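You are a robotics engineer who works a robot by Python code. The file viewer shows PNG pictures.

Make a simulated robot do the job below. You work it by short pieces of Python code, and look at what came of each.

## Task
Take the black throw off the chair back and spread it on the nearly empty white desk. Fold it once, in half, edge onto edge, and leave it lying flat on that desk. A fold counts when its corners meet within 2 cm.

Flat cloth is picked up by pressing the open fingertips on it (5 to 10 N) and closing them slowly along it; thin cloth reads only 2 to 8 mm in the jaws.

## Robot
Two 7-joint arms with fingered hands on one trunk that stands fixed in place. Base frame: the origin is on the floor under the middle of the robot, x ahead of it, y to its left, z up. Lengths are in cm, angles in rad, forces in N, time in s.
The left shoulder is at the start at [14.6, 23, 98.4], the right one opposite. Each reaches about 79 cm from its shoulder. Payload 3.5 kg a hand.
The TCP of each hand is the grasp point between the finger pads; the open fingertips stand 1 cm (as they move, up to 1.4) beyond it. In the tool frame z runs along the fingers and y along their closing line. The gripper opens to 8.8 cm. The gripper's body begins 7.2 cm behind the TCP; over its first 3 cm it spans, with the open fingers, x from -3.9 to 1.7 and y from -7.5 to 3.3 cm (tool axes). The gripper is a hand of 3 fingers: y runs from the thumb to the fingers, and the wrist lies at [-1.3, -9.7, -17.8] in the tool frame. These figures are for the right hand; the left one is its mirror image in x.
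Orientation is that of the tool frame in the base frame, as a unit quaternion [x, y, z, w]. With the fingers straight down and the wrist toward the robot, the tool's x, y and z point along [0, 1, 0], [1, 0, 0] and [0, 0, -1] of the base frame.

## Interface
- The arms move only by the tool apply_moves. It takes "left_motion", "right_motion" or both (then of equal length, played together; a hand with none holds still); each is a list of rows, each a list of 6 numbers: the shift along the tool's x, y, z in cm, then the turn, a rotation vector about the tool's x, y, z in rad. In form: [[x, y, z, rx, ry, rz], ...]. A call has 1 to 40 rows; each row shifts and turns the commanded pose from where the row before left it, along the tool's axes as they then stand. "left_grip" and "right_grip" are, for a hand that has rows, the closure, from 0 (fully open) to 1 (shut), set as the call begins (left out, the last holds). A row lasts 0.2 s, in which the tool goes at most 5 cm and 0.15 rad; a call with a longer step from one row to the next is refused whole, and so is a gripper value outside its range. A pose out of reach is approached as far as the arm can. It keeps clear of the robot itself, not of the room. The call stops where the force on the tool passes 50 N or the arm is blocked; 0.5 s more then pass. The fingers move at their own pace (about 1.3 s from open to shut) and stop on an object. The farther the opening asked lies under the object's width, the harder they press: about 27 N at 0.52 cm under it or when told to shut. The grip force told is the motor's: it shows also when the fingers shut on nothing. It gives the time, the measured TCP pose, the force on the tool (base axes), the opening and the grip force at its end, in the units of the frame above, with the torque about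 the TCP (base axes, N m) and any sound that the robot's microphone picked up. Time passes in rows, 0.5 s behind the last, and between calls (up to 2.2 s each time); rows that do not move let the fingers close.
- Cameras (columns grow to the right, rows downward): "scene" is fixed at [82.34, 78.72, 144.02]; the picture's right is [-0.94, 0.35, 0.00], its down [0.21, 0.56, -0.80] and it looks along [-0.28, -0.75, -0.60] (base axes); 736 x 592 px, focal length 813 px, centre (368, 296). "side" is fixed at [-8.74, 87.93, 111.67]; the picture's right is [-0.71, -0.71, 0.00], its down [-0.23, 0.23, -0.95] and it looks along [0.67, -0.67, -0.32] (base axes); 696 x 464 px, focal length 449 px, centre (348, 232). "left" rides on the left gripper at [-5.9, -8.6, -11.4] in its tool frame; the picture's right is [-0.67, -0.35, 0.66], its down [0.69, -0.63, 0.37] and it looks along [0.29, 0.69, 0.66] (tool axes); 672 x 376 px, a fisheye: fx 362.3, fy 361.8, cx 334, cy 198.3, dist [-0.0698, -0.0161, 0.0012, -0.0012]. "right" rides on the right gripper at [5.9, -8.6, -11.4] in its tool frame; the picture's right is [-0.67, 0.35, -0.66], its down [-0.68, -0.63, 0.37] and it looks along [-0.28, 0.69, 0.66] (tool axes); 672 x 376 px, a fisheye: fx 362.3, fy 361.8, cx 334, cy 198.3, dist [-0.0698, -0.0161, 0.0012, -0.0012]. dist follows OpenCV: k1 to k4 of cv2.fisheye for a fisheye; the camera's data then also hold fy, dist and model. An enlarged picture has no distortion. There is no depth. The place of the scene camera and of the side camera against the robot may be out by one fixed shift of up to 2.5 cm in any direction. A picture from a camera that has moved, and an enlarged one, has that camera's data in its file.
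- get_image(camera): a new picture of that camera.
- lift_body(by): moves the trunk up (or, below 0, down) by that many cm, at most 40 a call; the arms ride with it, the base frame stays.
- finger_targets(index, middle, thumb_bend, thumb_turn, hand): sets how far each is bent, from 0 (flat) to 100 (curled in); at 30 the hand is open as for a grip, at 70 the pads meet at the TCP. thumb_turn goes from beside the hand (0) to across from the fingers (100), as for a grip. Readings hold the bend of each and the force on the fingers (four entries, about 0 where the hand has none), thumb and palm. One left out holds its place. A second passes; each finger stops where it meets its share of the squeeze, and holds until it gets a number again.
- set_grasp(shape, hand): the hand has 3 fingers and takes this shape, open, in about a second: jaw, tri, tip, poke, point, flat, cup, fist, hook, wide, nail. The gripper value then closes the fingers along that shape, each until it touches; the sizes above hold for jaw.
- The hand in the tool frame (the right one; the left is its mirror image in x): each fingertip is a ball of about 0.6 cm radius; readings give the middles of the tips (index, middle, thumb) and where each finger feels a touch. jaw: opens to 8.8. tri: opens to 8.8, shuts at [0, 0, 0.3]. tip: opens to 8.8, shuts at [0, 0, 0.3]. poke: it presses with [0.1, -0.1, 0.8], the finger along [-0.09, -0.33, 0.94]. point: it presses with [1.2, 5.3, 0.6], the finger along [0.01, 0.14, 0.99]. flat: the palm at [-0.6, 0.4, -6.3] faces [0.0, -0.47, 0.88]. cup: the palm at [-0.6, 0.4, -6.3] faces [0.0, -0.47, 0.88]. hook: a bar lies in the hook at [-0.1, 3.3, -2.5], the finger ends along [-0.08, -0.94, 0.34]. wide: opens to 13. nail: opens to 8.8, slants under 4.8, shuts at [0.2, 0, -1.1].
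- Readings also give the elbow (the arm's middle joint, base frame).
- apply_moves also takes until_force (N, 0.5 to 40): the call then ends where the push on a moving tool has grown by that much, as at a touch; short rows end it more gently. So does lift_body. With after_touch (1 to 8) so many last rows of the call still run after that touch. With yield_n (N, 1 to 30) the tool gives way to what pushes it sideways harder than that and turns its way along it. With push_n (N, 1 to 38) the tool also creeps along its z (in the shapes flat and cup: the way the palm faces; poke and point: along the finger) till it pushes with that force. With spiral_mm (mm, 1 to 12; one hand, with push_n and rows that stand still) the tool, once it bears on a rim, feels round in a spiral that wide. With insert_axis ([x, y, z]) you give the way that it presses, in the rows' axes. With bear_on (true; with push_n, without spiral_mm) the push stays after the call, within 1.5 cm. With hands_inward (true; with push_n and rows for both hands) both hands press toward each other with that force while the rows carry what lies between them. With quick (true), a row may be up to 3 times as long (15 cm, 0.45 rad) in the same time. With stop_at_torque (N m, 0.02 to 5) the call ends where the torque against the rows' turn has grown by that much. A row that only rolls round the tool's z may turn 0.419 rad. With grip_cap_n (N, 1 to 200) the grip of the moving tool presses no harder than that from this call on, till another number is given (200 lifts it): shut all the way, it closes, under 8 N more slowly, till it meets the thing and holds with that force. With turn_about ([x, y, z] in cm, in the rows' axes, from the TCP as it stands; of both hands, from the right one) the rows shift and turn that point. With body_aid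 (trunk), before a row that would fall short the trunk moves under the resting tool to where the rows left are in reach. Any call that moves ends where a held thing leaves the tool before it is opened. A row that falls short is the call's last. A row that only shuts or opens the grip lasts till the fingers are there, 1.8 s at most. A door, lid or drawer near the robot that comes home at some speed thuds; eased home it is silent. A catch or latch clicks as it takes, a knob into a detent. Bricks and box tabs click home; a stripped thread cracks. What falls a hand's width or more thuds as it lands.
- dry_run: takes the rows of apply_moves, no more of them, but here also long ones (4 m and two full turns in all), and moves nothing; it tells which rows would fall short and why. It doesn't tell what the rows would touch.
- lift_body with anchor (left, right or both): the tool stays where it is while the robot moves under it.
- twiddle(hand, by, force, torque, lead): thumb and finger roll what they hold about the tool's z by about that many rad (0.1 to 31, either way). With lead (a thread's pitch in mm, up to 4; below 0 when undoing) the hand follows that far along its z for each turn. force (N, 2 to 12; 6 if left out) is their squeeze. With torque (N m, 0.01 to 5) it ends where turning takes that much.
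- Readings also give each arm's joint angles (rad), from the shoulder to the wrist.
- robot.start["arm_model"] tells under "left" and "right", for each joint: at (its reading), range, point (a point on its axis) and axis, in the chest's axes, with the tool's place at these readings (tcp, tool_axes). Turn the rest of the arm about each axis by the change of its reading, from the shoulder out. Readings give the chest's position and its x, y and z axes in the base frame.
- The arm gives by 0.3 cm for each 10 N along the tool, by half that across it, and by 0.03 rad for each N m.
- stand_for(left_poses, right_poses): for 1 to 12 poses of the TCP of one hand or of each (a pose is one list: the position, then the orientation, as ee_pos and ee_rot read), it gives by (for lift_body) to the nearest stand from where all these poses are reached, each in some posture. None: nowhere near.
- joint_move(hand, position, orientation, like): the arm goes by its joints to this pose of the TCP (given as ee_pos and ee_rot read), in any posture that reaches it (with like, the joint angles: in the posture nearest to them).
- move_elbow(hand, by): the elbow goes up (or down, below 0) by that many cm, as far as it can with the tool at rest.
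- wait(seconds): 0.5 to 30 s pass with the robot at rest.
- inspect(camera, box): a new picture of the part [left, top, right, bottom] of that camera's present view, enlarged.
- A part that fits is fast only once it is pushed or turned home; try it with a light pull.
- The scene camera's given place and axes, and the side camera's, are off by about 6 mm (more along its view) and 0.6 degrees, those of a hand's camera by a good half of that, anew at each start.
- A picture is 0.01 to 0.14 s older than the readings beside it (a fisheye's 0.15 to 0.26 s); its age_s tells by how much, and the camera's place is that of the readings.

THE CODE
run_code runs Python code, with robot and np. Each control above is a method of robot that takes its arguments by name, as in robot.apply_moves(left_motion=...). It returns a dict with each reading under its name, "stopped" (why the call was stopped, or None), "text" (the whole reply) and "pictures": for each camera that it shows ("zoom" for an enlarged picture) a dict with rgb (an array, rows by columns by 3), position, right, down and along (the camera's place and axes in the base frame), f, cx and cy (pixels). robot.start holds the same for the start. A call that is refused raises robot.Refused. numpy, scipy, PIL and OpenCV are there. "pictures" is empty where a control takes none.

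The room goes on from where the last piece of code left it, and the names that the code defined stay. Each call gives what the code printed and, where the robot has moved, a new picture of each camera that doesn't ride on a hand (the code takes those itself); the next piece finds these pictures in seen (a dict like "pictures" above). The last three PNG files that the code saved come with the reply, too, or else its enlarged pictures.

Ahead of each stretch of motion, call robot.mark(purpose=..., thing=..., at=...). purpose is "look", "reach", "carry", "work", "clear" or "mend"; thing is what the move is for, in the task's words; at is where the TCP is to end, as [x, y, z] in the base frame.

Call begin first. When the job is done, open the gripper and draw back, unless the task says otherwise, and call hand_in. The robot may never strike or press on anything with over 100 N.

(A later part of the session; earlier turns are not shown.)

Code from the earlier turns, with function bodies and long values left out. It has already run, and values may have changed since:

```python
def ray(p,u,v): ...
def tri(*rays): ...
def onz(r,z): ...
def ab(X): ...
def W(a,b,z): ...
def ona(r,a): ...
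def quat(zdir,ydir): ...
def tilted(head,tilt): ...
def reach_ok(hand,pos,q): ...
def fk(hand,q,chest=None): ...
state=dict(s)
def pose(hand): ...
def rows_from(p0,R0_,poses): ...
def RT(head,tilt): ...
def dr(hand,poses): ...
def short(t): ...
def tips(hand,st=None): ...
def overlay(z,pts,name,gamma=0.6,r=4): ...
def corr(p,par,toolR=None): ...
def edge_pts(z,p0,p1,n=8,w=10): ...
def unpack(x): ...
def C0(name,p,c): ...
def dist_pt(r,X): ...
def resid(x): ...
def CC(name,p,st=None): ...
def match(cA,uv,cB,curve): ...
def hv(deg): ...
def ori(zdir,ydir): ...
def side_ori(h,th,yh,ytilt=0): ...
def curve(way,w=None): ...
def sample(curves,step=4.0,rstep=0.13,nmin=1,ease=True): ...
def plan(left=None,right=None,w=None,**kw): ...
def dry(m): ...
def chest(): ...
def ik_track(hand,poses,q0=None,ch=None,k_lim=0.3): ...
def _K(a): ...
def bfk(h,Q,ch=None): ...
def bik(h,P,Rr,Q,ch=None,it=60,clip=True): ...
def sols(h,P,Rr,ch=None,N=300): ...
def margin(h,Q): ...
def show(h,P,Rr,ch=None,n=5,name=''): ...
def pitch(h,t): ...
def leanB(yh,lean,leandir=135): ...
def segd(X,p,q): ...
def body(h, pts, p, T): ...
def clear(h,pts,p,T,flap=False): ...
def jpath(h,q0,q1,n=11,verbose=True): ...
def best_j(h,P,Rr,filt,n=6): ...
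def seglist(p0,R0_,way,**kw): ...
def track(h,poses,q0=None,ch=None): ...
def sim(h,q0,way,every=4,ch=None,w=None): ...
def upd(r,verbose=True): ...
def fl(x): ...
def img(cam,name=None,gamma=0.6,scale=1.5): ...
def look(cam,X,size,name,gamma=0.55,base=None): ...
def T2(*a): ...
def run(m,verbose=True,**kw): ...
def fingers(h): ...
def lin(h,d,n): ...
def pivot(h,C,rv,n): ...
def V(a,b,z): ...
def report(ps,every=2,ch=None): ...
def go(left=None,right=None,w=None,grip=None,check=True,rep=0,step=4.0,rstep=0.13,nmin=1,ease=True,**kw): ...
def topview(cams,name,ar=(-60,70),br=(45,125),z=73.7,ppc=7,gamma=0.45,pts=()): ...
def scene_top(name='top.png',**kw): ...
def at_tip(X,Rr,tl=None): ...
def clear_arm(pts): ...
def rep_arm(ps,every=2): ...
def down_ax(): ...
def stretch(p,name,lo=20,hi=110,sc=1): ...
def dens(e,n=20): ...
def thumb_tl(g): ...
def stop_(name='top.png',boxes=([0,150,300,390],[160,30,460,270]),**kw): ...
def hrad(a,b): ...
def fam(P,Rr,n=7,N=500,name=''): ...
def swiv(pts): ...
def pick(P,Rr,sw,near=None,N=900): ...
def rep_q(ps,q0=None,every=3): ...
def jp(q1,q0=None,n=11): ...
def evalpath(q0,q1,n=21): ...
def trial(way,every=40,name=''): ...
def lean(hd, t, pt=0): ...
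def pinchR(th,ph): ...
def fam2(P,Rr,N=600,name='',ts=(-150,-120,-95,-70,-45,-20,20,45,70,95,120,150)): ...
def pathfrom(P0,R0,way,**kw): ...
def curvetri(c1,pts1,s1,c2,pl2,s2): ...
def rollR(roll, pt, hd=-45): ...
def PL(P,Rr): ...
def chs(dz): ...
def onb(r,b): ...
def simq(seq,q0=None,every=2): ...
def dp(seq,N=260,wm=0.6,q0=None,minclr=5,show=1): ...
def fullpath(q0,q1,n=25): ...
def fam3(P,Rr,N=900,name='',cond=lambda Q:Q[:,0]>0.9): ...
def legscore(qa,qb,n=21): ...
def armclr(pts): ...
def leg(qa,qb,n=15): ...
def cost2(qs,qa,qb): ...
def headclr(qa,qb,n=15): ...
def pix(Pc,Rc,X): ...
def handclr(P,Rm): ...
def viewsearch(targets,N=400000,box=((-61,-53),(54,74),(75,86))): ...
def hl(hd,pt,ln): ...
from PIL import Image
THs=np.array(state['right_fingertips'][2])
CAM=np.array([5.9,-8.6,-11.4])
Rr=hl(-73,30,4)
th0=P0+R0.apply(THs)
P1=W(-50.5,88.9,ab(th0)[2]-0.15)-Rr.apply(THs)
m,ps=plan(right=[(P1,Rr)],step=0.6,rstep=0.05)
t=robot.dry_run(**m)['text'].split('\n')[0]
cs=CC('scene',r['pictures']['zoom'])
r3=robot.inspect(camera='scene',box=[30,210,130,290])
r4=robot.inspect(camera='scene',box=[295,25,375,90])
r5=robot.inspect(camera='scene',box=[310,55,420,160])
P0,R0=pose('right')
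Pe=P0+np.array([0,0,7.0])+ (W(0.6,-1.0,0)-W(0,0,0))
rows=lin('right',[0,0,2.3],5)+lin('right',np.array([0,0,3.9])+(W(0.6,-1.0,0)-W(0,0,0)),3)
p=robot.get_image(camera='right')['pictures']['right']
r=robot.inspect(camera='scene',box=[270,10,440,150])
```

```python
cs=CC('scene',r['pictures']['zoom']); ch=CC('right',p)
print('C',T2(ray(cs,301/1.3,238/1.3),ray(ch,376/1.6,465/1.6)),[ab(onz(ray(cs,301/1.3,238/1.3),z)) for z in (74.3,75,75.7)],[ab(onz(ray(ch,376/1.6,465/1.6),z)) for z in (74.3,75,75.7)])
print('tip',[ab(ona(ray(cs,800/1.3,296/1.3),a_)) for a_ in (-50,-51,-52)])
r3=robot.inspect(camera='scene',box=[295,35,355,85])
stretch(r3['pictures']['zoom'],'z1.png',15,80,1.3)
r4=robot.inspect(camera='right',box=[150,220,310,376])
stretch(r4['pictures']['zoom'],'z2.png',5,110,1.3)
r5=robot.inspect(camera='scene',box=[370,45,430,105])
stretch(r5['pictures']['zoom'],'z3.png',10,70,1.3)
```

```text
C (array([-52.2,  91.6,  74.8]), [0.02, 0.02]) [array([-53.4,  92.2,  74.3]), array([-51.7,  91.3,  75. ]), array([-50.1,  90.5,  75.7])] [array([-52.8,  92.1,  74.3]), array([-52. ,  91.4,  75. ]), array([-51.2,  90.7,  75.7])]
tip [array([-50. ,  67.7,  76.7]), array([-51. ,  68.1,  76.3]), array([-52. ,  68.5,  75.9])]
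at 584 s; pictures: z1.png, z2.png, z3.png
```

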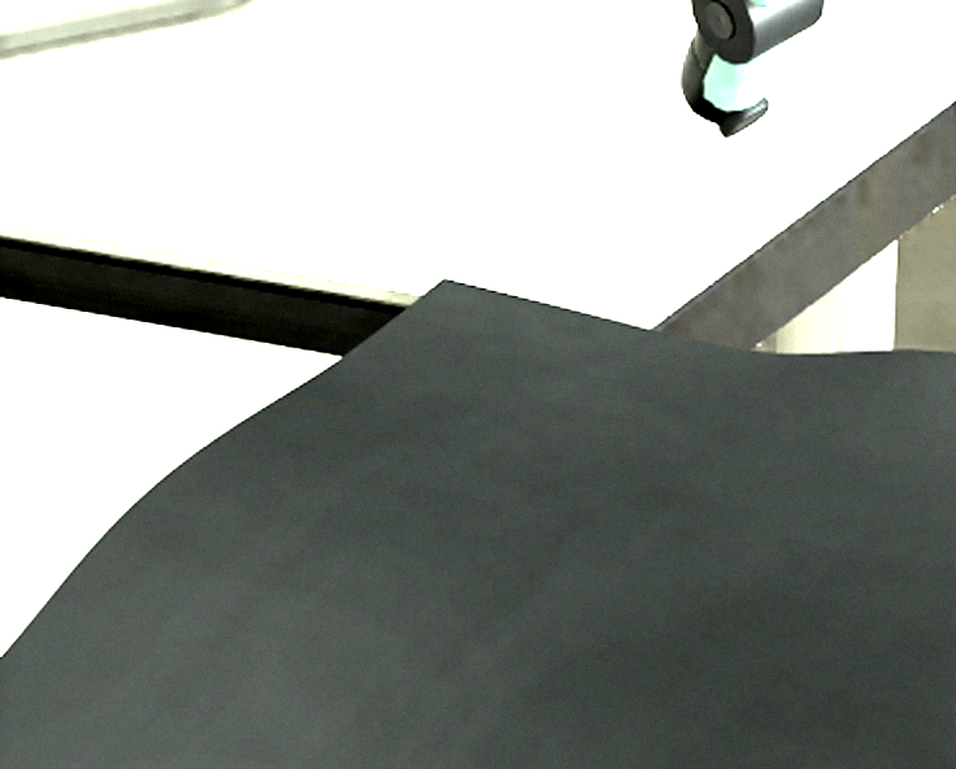

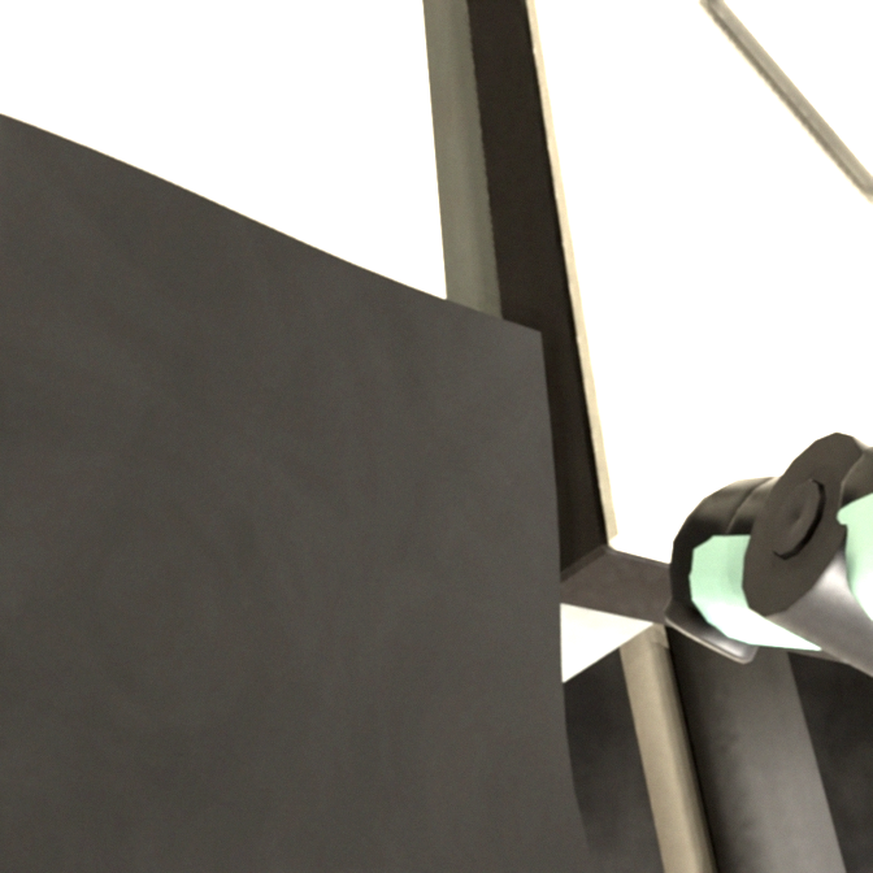

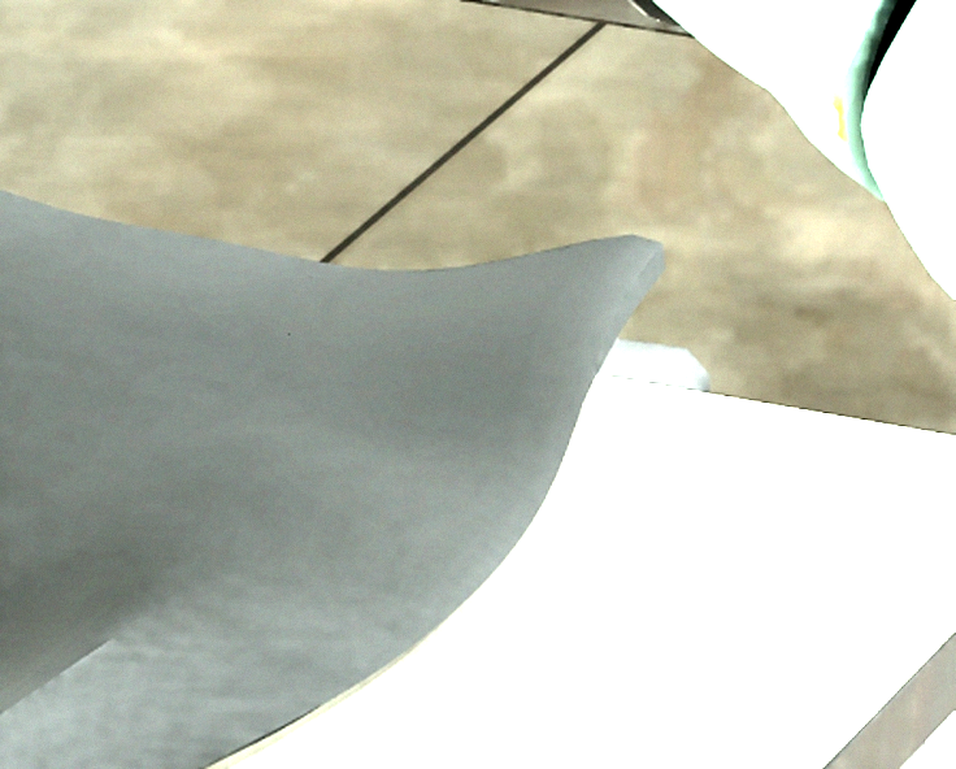

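```python
print(robot.start['arm_model']['right'] if False else '')
for cand in [[(W(-46,76,88),hl(-68,20,2)),(W(-40,56,90),hl(-58,12,0))],[(W(-46,76,87),hl(-68,24,2)),(W(-41,55,86),hl(-56,22,0))]]:
    m,ps=plan(right=cand,step=3.5,rstep=0.12)
    rep_q(ps,np.array(state['right_joint angles']),3)
    P,Rr=cand[-1];cam=P+Rr.apply(CAM);print('cam',ab(cam))
    for X in [(-52.2,91.6,74.8),(-51,68,76),(-28,68,75.5),(-10,68,75)]:
        d=Rr.inv().apply(W(*X)-cam);d/=np.linalg.norm(d)
        al,ri,dn=d@[-0.28,0.69,0.66],d@[-0.67,0.35,-0.66],d@[-0.68,-0.63,0.37]
        th=np.arccos(al);s=362*th*(1-0.07*th**2)/np.hypot(ri,dn);print(X,round(334+s*ri),round(198+s*dn))
    print(robot.dry_run(**m)['text'].split('\n')[0],len(m['right_motion']))
```

```text
2 [-47.9  81.8  85.9] el [-33.  43.  86.] sw127 [-0.43  1.25  1.62  1.04  1.21 -1.19  0.49] e0.0 desk 13.2 chair 39.8
5 [-45.   72.9  88.5] el [-35.  37.  85.] sw129 [-0.55  1.06  1.81  1.41  1.47 -1.57  0.65] e0.0 desk 17.9 chair 40.4
8 [-42.1  63.4  89.7] el [-36.  29.  84.] sw130 [-0.66  0.84  1.95  1.7   1.78 -1.78  0.75] e0.0 desk 23.8 chair 40.6
11 [-40.  56.  90.] el [-36.  23.  84.] sw130 [-0.73  0.65  2.04  1.86  2.04 -1.88  0.78] e0.0 desk 28.9 chair 40.4
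cam [-31.8  46.8  99.4]
(-52.2, 91.6, 74.8) 324 139
(-51, 68, 76) 309 279
(-28, 68, 75.5) 114 143
(-10, 68, 75) 1 50
every row is in reach 12
2 [-47.8  81.5  85.6] el [-33.  42.  85.] sw126 [-0.43  1.21  1.6   1.11  1.18 -1.15  0.51] e0.0 desk 12.8 chair 39.9
5 [-45.   72.4  87. ] el [-36.  34.  82.] sw128 [-0.52  0.96  1.76  1.53  1.4  -1.43  0.63] e0.0 desk 17.1 chair 40.5
8 [-42.5  62.6  86.7] el [-36.  26.  80.] sw131 [-0.57  0.68  1.88  1.83  1.66 -1.55  0.62] e0.0 desk 22.4 chair 40.5
11 [-41.  55.  86.] el [-34.  20.  78.] sw133 [-0.59  0.46  1.97  1.99  1.89 -1.61  0.54] e0.0 desk 27.0 chair 40.2
cam [-32.9  44.1  93.3]
(-52.2, 91.6, 74.8) 305 154
(-51, 68, 76) 312 279
(-28, 68, 75.5) 111 122
(-10, 68, 75) 4 21
every row is in reach 12
at 584 s; pictures: scene, side
```

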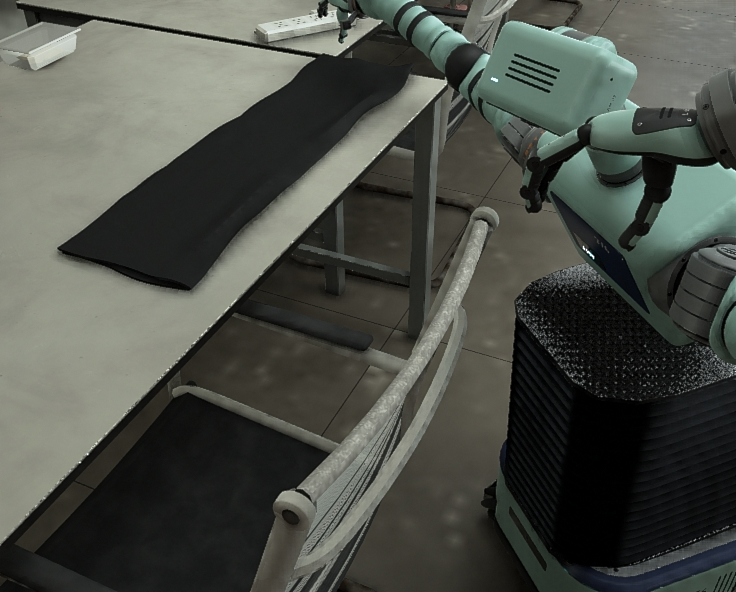

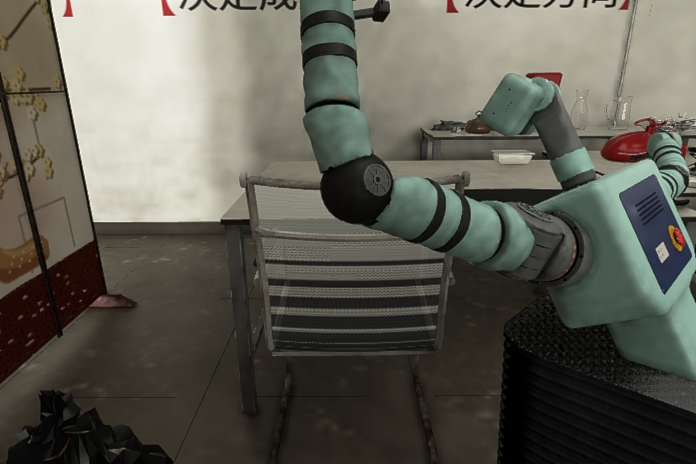

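```python
cand=[(W(-46,76,88),hl(-68,20,2)),(W(-40,56,90),hl(-58,12,0))]
robot.mark(purpose='clear',thing='black throw',at=[float(x) for x in cand[-1][0]])
r=go(right=cand,step=3.5,rstep=0.12,grip=0.0)
p=robot.get_image(camera='right')['pictures']['right']
stretch(p,'z1.png',10,110,1.6)
pz=robot.inspect(camera='right',box=[200,110,380,300])['pictures']['zoom']
stretch(pz,'z2.png',5,110,1.4)
r=robot.inspect(camera='scene',box=[270,10,440,150])
stretch(r['pictures']['zoom'],'z3.png',15,90,1.3)
```

```text
stopped: None t 587.1
left [ 58.7  10.8 111.7] F [1.0, 0.6, -1.0] w 6.29 gf 0.0 q [ 2.43  1.72 -0.67  1.44  2.85 -2.2   0.75] elb [ 55.  -14.5  99.6]
right [-39.8  55.8  89.9] F [-0.9, -0.6, 0.4] w 8.58 gf 0.0 q [-0.74  0.64  2.04  1.86  2.05 -1.86  0.77] elb [-35.9  22.6  84.5]
["right joints allow a turn about the tool's z of: [1.571, -1.047]"]
at 587 s; pictures: scene, side, z1.png, z2.png, z3.png
```

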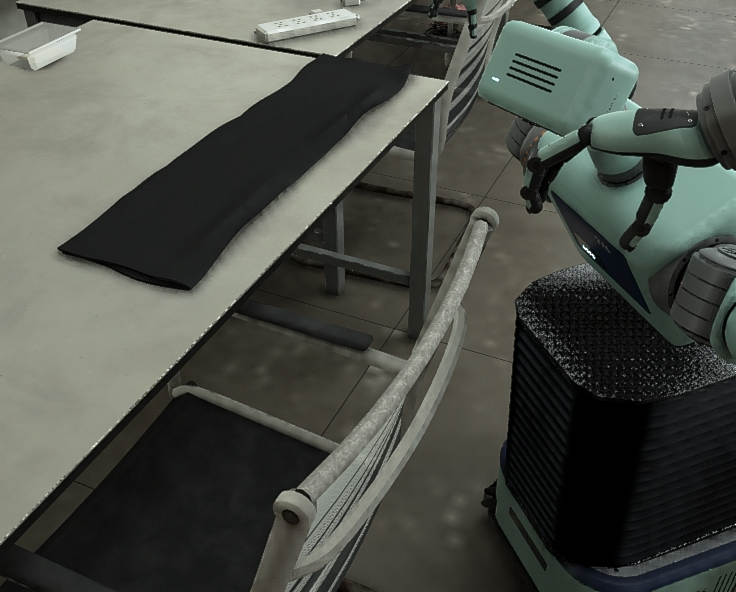

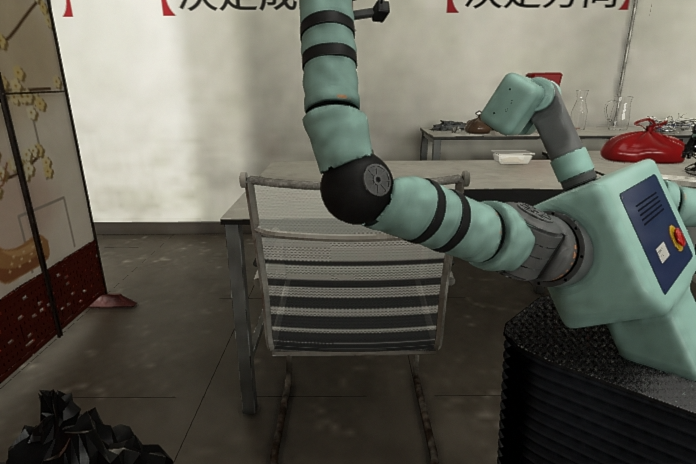

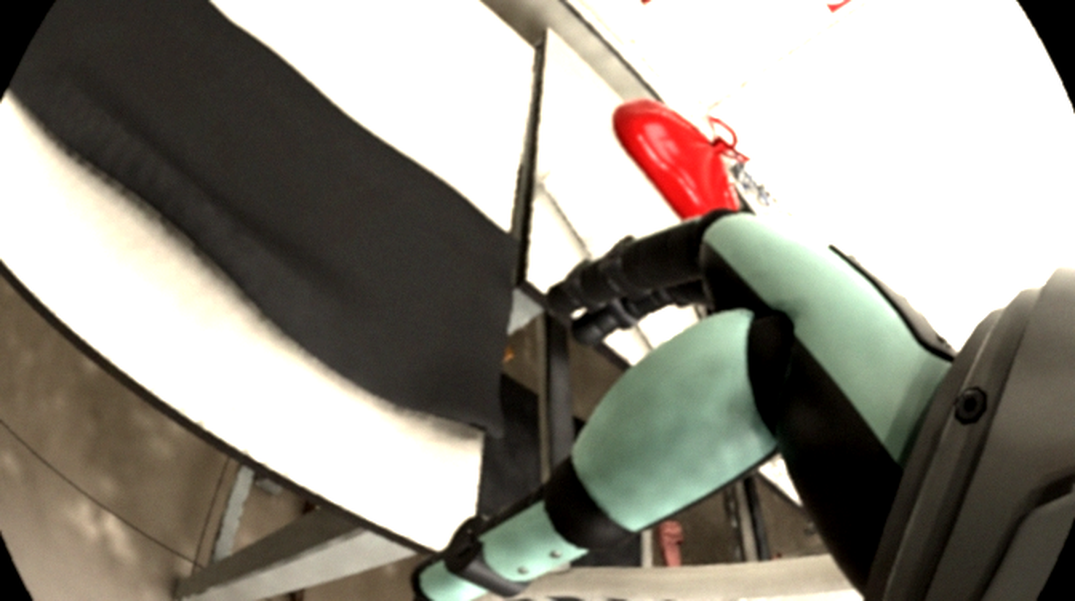

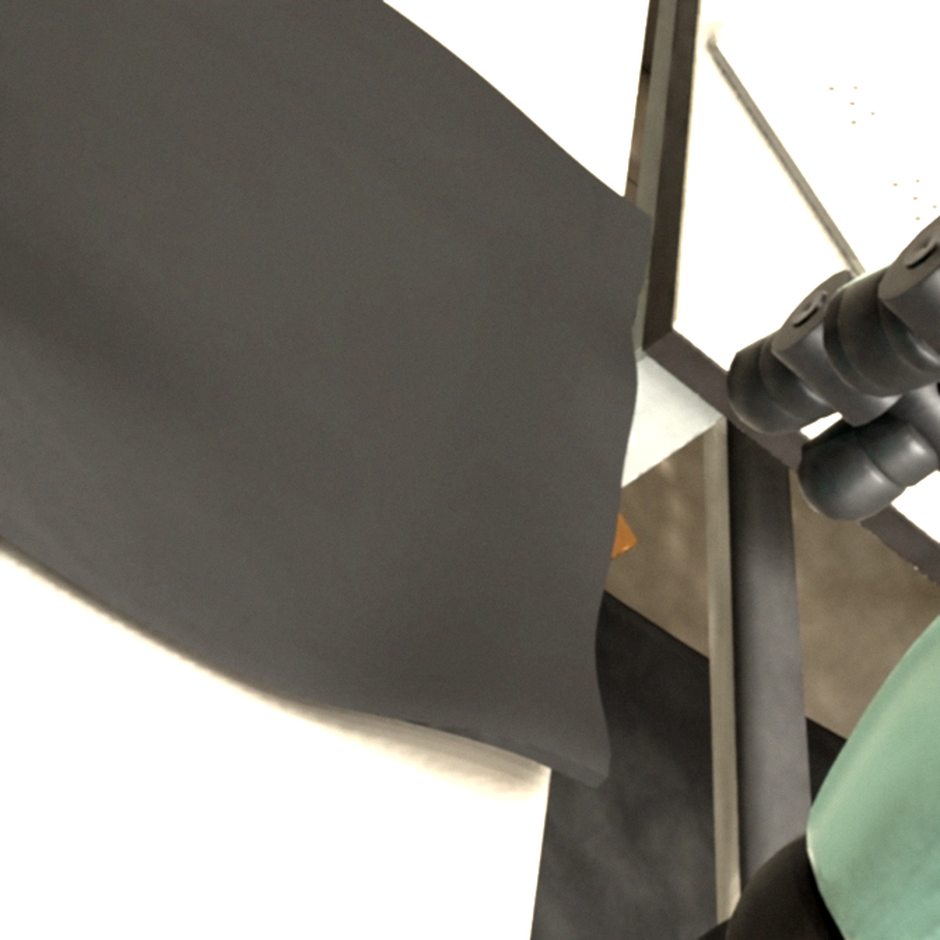

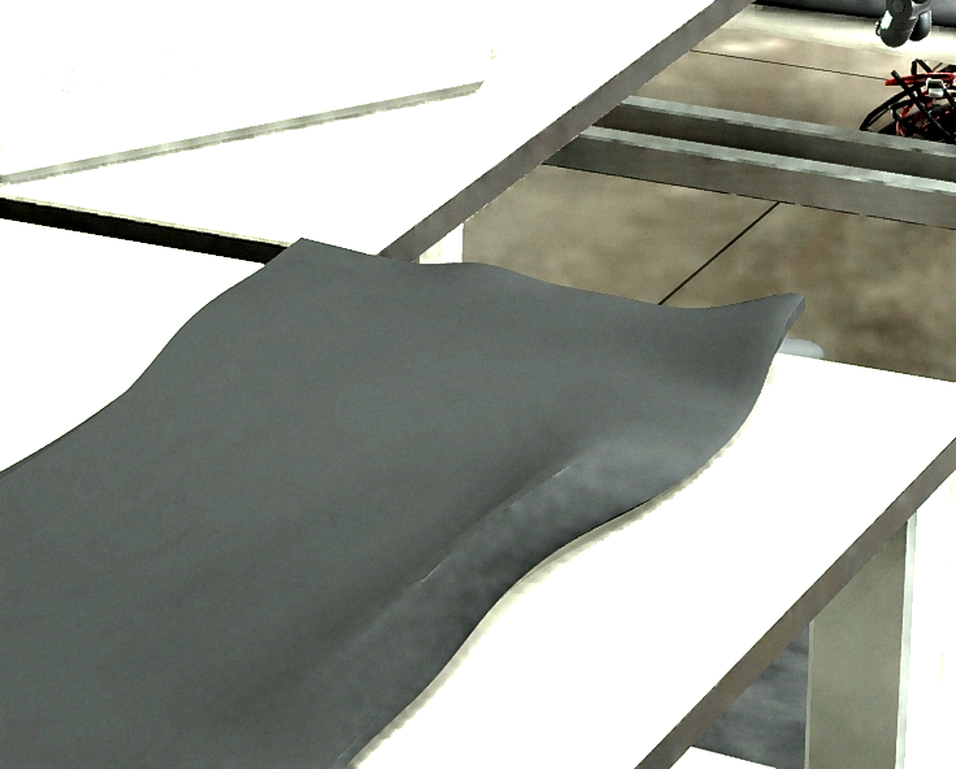

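```python
cs=CC('scene',r['pictures']['zoom']); cz=CC('right',pz); ch=CC('right',p)
print('C',T2(ray(cs,301/1.3,238/1.3),ray(cz,652/1.4,217/1.4)))
print('tip top',T2(ray(cs,795/1.3,293/1.3),ray(cz,610/1.4,773/1.4)))
print('tip low',T2(ray(cs,805/1.3,306/1.3),ray(cz,597/1.4,787/1.4)))
print('right edge')
curvetri(cs,[(340,248),(380,257),(430,264),(470,263),(510,272),(560,286),(620,298),(680,308),(730,307),(765,299)],1.3,cz,[(652,217),(644,270),(633,330),(637,380),(631,430),(621,490),(611,560),(600,615),(595,660),(602,710),(610,750),(610,773)],1.4)
print('far edge')
curvetri(cs,[(265,266),(220,296),(180,331),(130,388),(62,436),(0,474)],1.3,ch,[(517,237),(490,220),(445,182),(400,152),(350,118),(300,75),(250,35),(212,3)],1.6)
print('crease')
curvetri(cs,[(780,345),(752,400),(720,450),(660,490),(600,525),(520,580),(470,640),(420,690),(355,765)],1.3,ch,[(498,437),(470,425),(400,408),(330,370),(270,322),(200,255),(150,207),(70,150),(10,90)],1.6)
pl=robot.inspect(camera='left',box=[430,50,530,130])['pictures']['zoom']
stretch(pl,'z1.png',5,120,1.4)
ps_=robot.inspect(camera='scene',box=[40,210,220,310])['pictures']['zoom']
stretch(ps_,'z2.png',10,90,1.4)
pt_=robot.inspect(camera='right',box=[60,60,260,260])['pictures']['zoom']
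stretch(pt_,'z3.png',15,50,1.4)
```

```text
C (array([-51.9,  91.4,  74.8]), [0.13, 0.13])
tip top (array([-51.1,  68.2,  76.2]), [0.19, 0.19])
tip low (array([-51. ,  67.8,  75.9]), [0.07, 0.07])
right edge
(340, 248) (array([-51.7,  89.5,  74.9]), [0.0, 0.0]) [648. 244.]
(380, 257) (array([-51.7,  87.6,  74.7]), [0.01, 0.01]) [642. 283.]
(430, 264) (array([-51.5,  85.1,  74.9]), [0.01, 0.01]) [634. 325.]
(470, 263) (array([-51.2,  83.2,  75.3]), [0.0, 0.0]) [635. 357.]
(510, 272) (array([-51.7,  81.5,  75.1]), [0.01, 0.01]) [634. 407.]
(560, 286) (array([-51.8,  79.2,  74.8]), [0.01, 0.01]) [625. 468.]
(620, 298) (array([-51.7,  76.4,  74.7]), [0.0, 0.0]) [614. 542.]
(680, 308) (array([-51.4,  73.6,  74.8]), [0.0, 0.0]) [600. 616.]
(730, 307) (array([-51.1,  71.3,  75.4]), [0.0, 0.0]) [597. 676.]
(765, 299) (array([-50.8,  69.6,  76.1]), [0.01, 0.01]) [603. 713.]
far edge
(265, 266) (array([-50.6,  92.6,  74. ]), [0.0, 0.0]) [506. 230.]
(220, 296) (array([-49.3,  94.1,  72.8]), [0.0, 0.0]) [490. 220.]
(180, 331) (array([-43.3,  92.7,  73.7]), [0.0, 0.0]) [447. 183.]
(130, 388) (array([-36.9,  91.6,  73.8]), [0.0, 0.0]) [392. 147.]
(62, 436) (array([-33.9,  93.1,  72.7]), [0.0, 0.0]) [364. 127.]
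(0, 474) (array([-31.8,  94.9,  71.5]), [0.0, 0.0]) [346. 115.]
crease
(780, 345) (array([-48.4,  67.9,  75.2]), [0.0, 0.0]) [463. 423.]
(752, 400) (array([-34.9,  63.6,  78.7]), [0.0, 0.0]) [279. 329.]
(720, 450) (array([-45.7,  69.3,  71.6]), [0.0, 0.0]) [400. 408.]
(660, 490) (array([-34. ,  66.9,  74.9]), [0.0, 0.0]) [258. 310.]
(600, 525) (array([-58.9,  80.5,  61. ]), [0.0, 0.0]) [467. 424.]
(520, 580) (array([-25.1,  68.6,  74.5]), [0.07, 0.07]) [150. 207.]
(470, 640) (array([-76.1,  95.4,  45.2]), [0.0, 0.0]) [498. 437.]
(420, 690) (array([-80.8, 100.7,  39.3]), [0.0, 0.0]) [497. 437.]
(355, 765) (array([-80.5, 104.5,  34.4]), [0.0, 0.0]) [478. 428.]
at 587 s; pictures: z1.png, z2.png, z3.png
```

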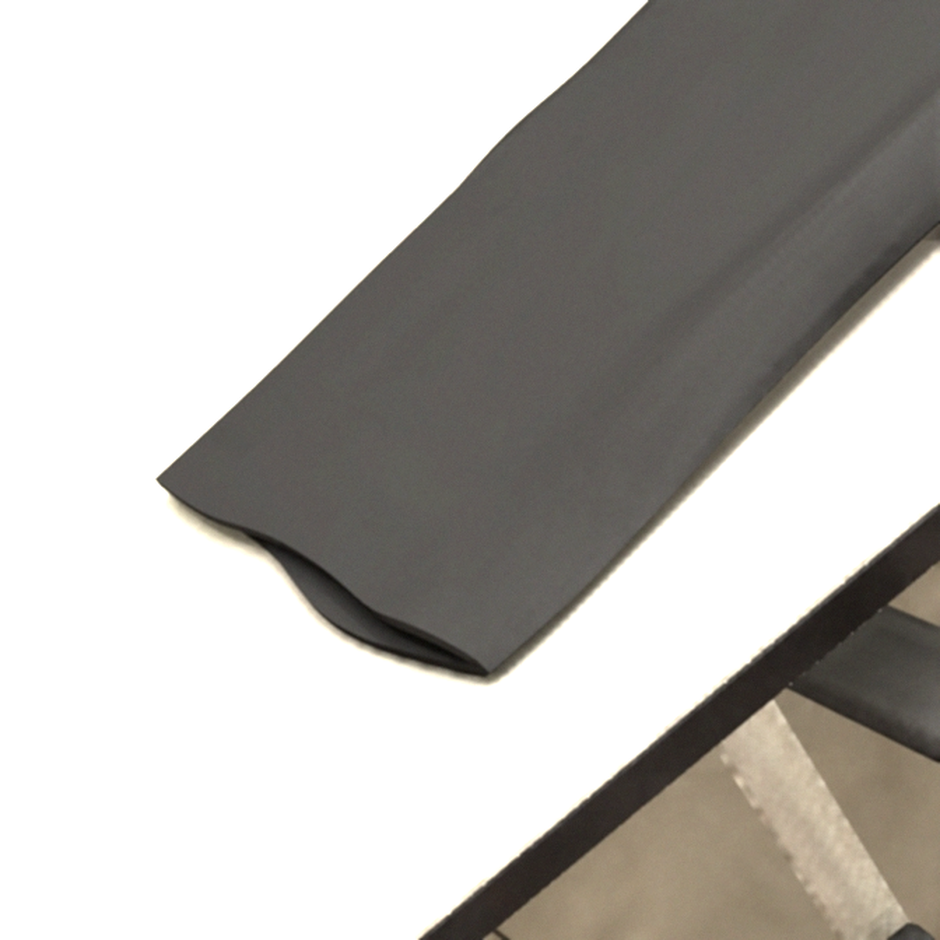

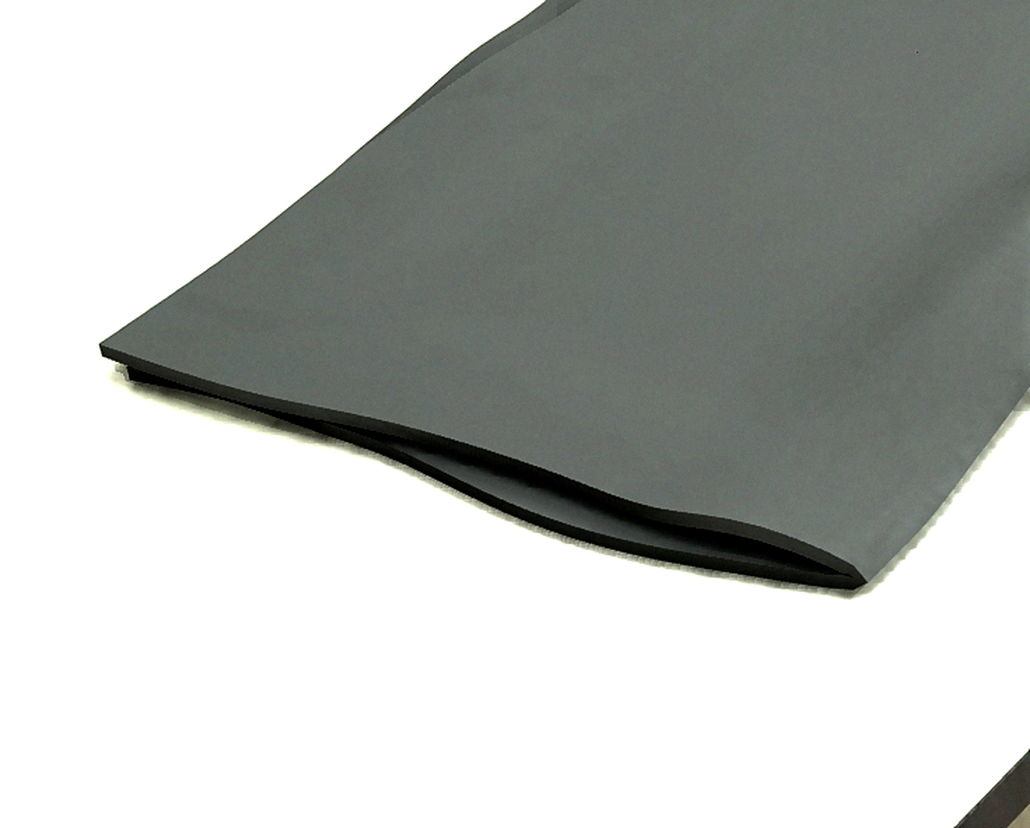

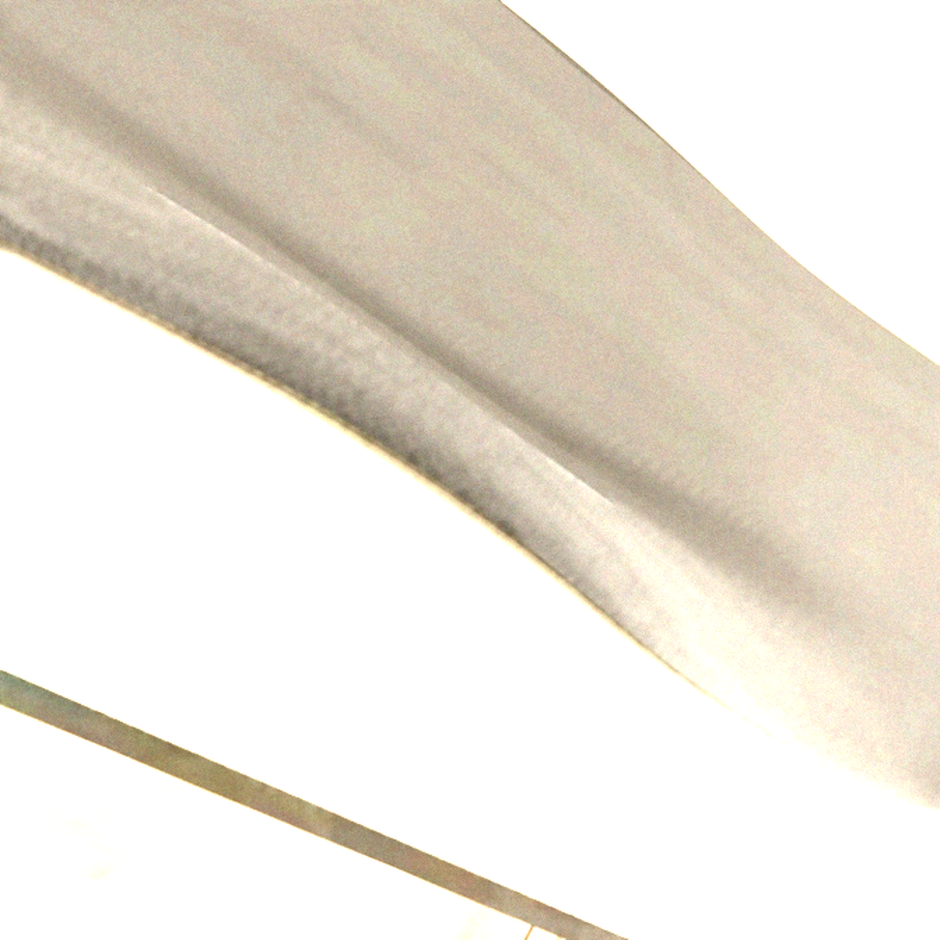

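```python
c2=CC('scene',ps_); cl=CC('left',pl); ct=CC('right',pt_)
print('ridge',T2(ray(cs,422/1.3,581/1.3),ray(ct,150/1.4,190/1.4)),T2(ray(cs,570/1.3,464/1.3),ray(ct,612/1.4,502/1.4)))
print('D',T2(ray(c2,99/1.4,344/1.4),ray(cl,156/1.4,480/1.4)),[ab(onz(ray(c2,99/1.4,344/1.4),z)) for z in (74.2,74.5,74.8)])
print('A top',[ab(onz(ray(c2,126/1.4,366/1.4),z)) for z in (73.6,73.9)],'A bottom',ab(onz(ray(c2,129/1.4,380/1.4),73.4)))
print('Ltip',T2(ray(c2,868/1.4,583/1.4),ray(cl,493/1.4,672/1.4)),[ab(onz(ray(c2,868/1.4,583/1.4),z)) for z in (73.8,74.2)])
pts=[(-51.9,91.4,74.8),(-51.7,87.6,74.7),(-51.5,85.1,74.9),(-51.2,83.2,75.3),(-51.8,79.2,74.8),(-51.4,73.6,74.8),(-51.1,71.3,75.4),(-51.1,68.2,76.2),(-51,67.8,75.9)]
print('right top length',np.linalg.norm(np.diff(np.array(pts),axis=0),axis=1).sum())
# lower far edge slivers
pf=robot.inspect(camera='scene',box=[215,60,325,140])['pictures']['zoom']
stretch(pf,'z1.png',15,80,1.4)
pg=robot.inspect(camera='scene',box=[110,110,250,215])['pictures']['zoom']
stretch(pg,'z2.png',15,80,1.4)
ph=robot.inspect(camera='right',box=[230,80,340,190])['pictures']['zoom']
stretch(ph,'z3.png',5,110,1.4)
```

```text
ridge (array([-20.3,  70.3,  76.2]), [0.09, 0.09]) (array([-31.9,  69.7,  76.2]), [0.06, 0.06])
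D (array([37.9, 91.6, 74.3]), [0.16, 0.16]) [array([37.7, 91.9, 74.2]), array([38. , 91.5, 74.5]), array([38.3, 91.1, 74.8])]
A top [array([37.5, 91.2, 73.6]), array([37.9, 90.8, 73.9])] A bottom [37.8 90.9 73.4]
Ltip (array([37.7, 66.9, 73.6]), [0.11, 0.11]) [array([37.8, 66.9, 73.8]), array([38.2, 66.5, 74.2])]
right top length 24.08430875138367
at 587 s; pictures: z1.png, z2.png, z3.png
```

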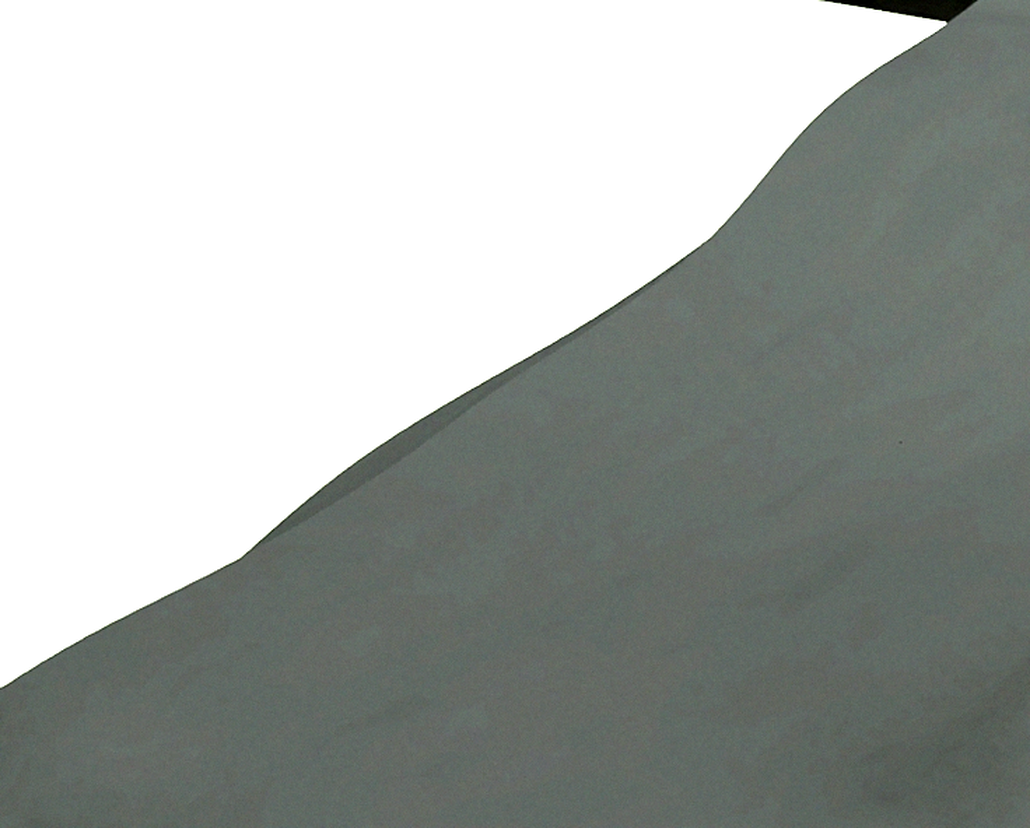

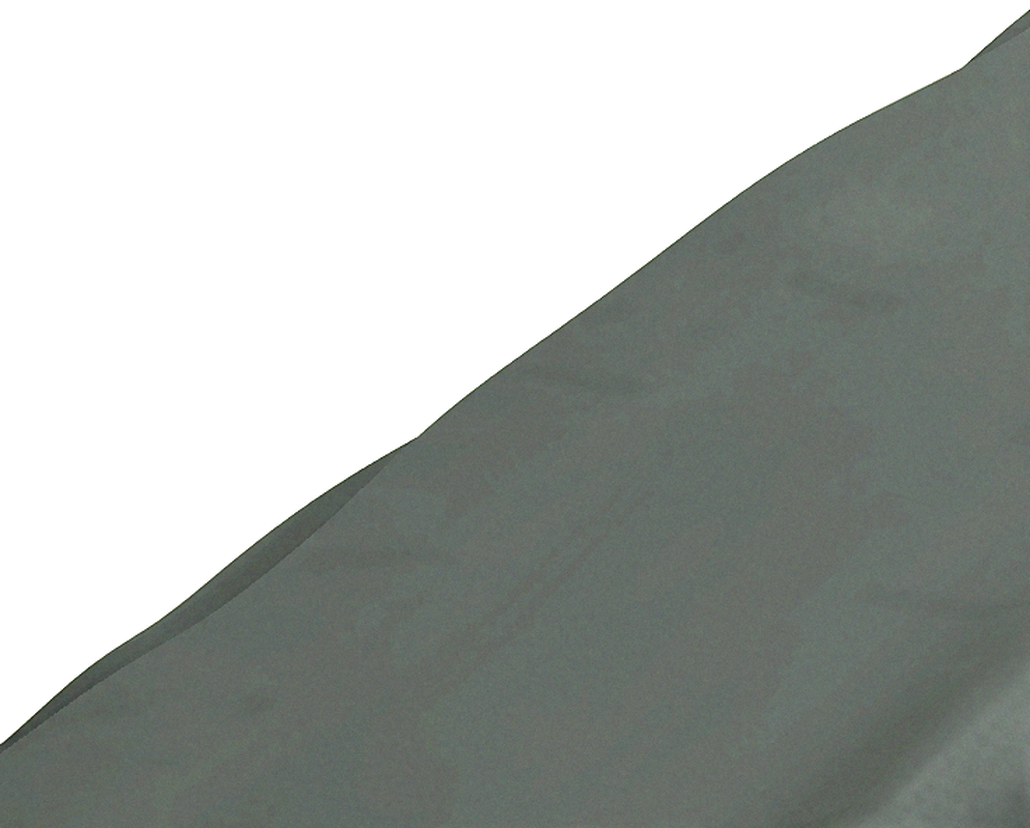

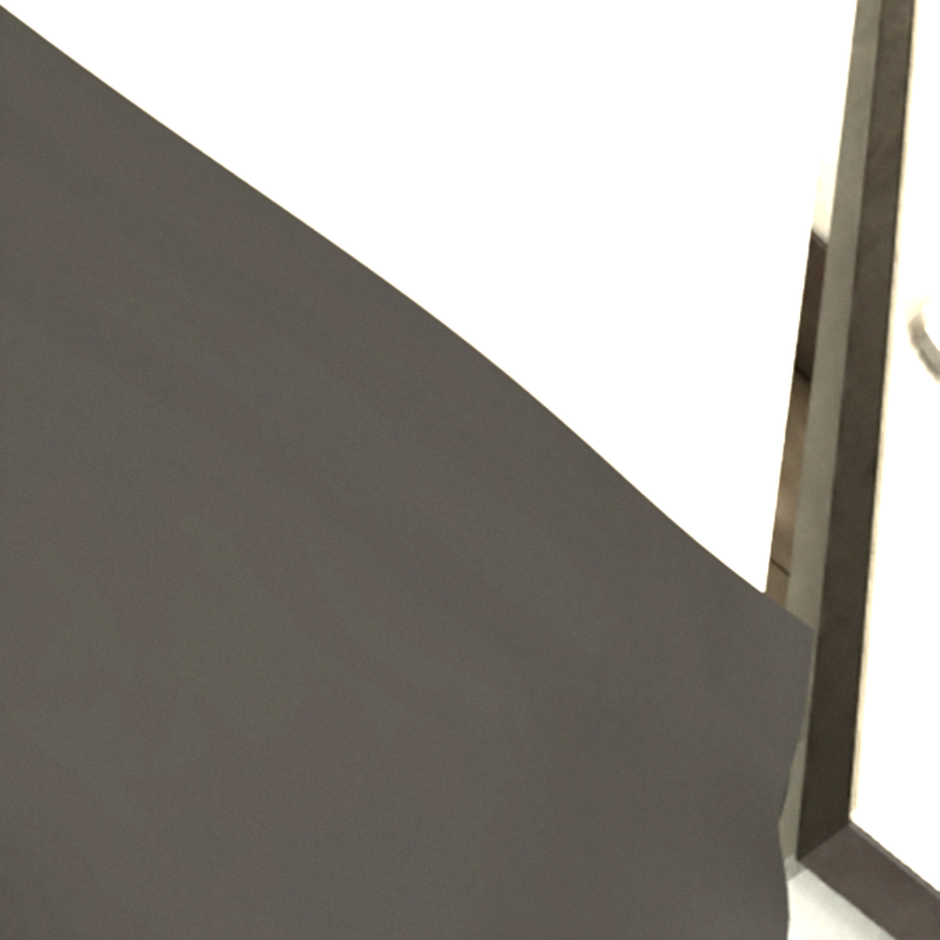

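```python
import cv2
from scipy import ndimage as ndi
def avg(cam,box,n=6):
    ps=[robot.inspect(camera=cam,box=box)['pictures']['zoom'] for i in range(n)]
    g=np.mean([q['rgb'].astype(np.float32).mean(2) for q in ps],0)
    return CC(cam,ps[0]),g
def prj(c,X):
    d=X-np.array(c['position']);z=d@np.array(c['along'])
    return c['cx']+c['f']*(d@np.array(c['right']))/z, c['cy']+c.get('fy',c['f'])*(d@np.array(c['down']))/z
def sweep(c1,g1,c2,g2,a0,a1,b0,b1,res=0.1,zs=np.arange(73.0,77.6,0.1),win=(6,15),s1=1.5,s2=7):
    A,B=np.meshgrid(np.arange(a0,a1,res),np.arange(b0,b1,res));out=[]
    for z in zs:
        X=np.stack([(A+B)/2**.5,(A-B)/2**.5,np.full_like(A,z)],-1);im=[]
        for c,g in((c1,g1),(c2,g2)):
            u,v=prj(c,X);w=cv2.remap(np.log(np.minimum(g,70)+5),u.astype(np.float32),v.astype(np.float32),cv2.INTER_LINEAR,borderMode=cv2.BORDER_REPLICATE)
            h=ndi.gaussian_filter(w,s1)-ndi.gaussian_filter(w,s2);im.append(np.clip(h,-0.03,0.03))
        G=lambda x:ndi.gaussian_filter(x,win)
        out.append(G(im[0]*im[1])/np.sqrt(G(im[0]**2)*G(im[1]**2)+1e-14))
    out=np.array(out);return A,B,zs[out.argmax(0)],out.max(0)
print(W(1,0,0),W(0,1,0))
cS,gS=avg('scene',[140,140,310,290]);cL,gL=avg('left',[450,10,570,120])
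A,B,Z,Q=sweep(cS,gS,cL,gL,-5,38,66,92)
for a_ in (0,5,10,15,20,25,30,35):
    j=int((a_+5)/0.1);print(a_,' '.join('%.1f(%d)'%(Z[int((b_-66)/0.1),j]-73.35,Q[int((b_-66)/0.1),j]*10) for b_ in (68,69,70,71,72,73,74,76,80,85)))
Image.fromarray(cv2.applyColorMap(np.clip((Z[::-1,::-1]-73)/4.5*255,0,255).astype(np.uint8),cv2.COLORMAP_JET)[...,::-1]).resize((860,520)).save('z1.png')
Image.fromarray(np.clip((gS-20)/30*255,0,255).astype(np.uint8)).save('z2.png')
Image.fromarray(np.clip((gL-20)/40*255,0,255).astype(np.uint8)).save('z3.png')
```

```text
[0.706 0.708 0.   ] [ 0.708 -0.706  0.   ]
0 -0.3(1) 4.1(0) 1.2(0) 0.9(3) 0.7(3) 1.6(3) 0.1(2) -0.3(3) 0.1(7) 1.8(5)
5 -0.3(8) -0.3(7) -0.3(7) -0.3(6) 1.2(7) 1.2(7) 1.1(7) 0.0(5) 0.5(2) 3.7(1)
10 -0.3(9) -0.3(7) -0.3(6) 1.7(7) 1.6(8) 1.6(8) 1.3(8) 1.3(6) 0.4(4) -0.1(4)
15 -0.3(9) -0.3(8) -0.3(7) 1.8(8) 1.7(9) 1.6(9) 1.3(9) 0.8(7) 0.7(1) 1.9(3)
20 -0.3(9) -0.3(9) -0.3(8) 2.0(9) 1.9(9) 1.6(8) 1.4(8) 0.9(8) 2.2(2) 2.6(2)
25 -0.3(9) -0.3(9) 2.0(8) 1.8(9) 1.8(9) 1.5(8) 1.0(7) 0.8(7) 1.7(2) -0.2(3)
30 -0.3(7) -0.3(7) 1.9(6) 1.7(8) 1.6(8) 1.4(8) 0.6(5) 3.8(4) 0.3(2) 1.1(0)
35 -0.3(4) 0.4(3) 1.7(3) 1.6(4) 1.3(3) 2.3(1) 1.6(2) 1.4(4) 0.2(7) 2.5(4)
at 587 s; pictures: z1.png, z2.png, z3.png
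```

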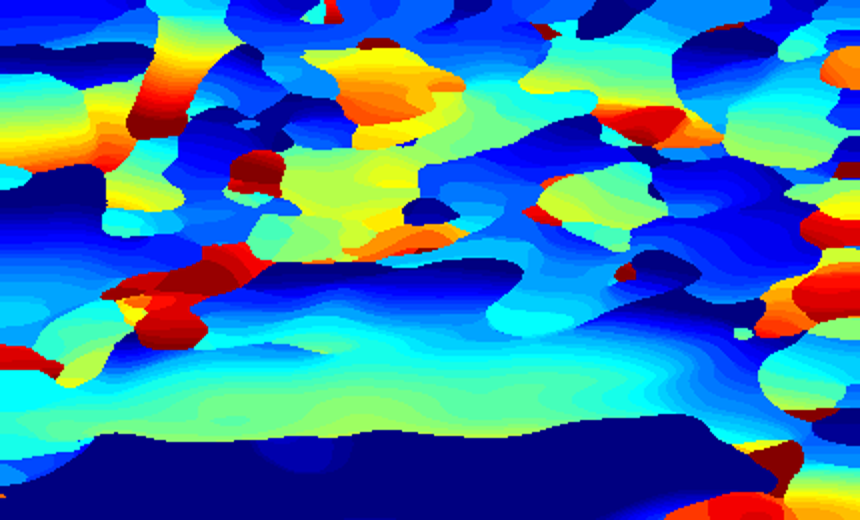

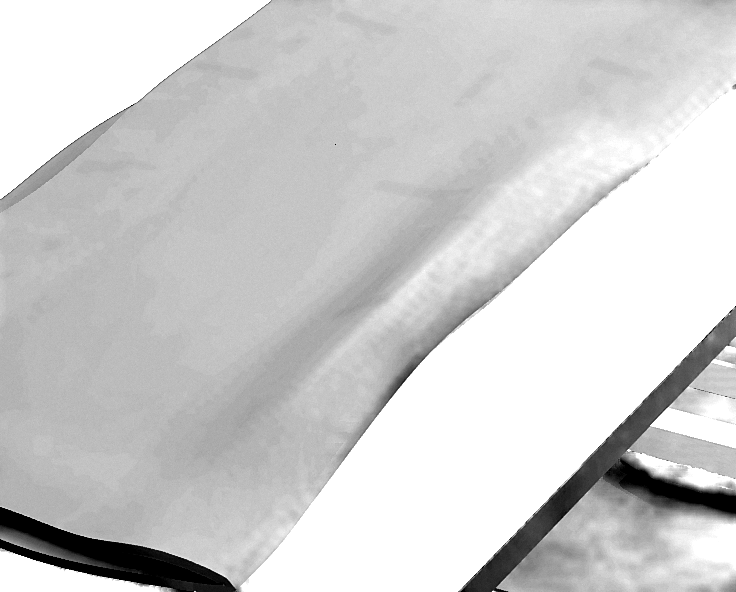

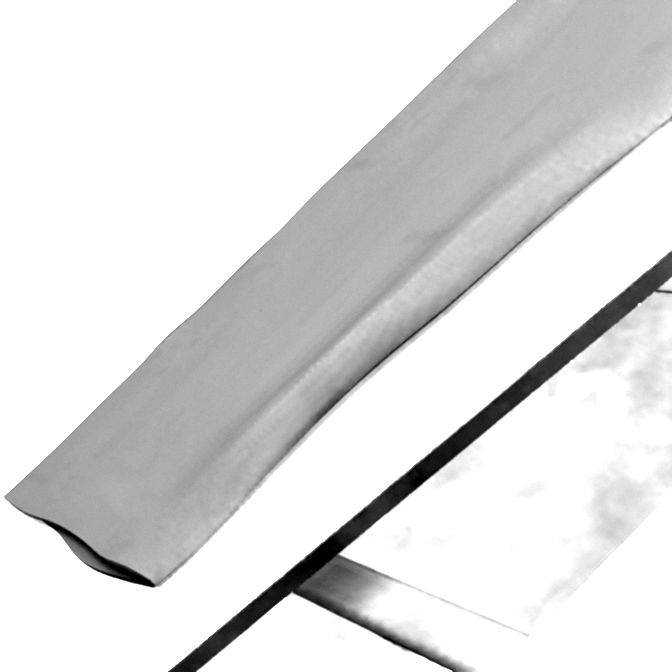

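```python
a1=robot.inspect(camera='scene',box=[410,55,470,105])['pictures']['zoom']
a2=robot.inspect(camera='right',box=[230,250,330,370])['pictures']['zoom']
a3=robot.inspect(camera='scene',box=[300,35,370,90])['pictures']['zoom']
a4=robot.inspect(camera='right',box=[295,135,365,205])['pictures']['zoom']
def im(q,s): return Image.fromarray(q['rgb']).resize((int(q['rgb'].shape[1]*s),int(q['rgb'].shape[0]*s)))
im(a3,1).save('z1.png');im(a4,1).save('z2.png')
st=robot.start['pictures']['scene']['rgb'];nw=robot.get_image(camera='scene')['pictures']['scene']['rgb']
Image.fromarray(np.hstack([st,nw])).save('z3.png')
```

```text
at 587 s; pictures: z1.png, z2.png, z3.png
```

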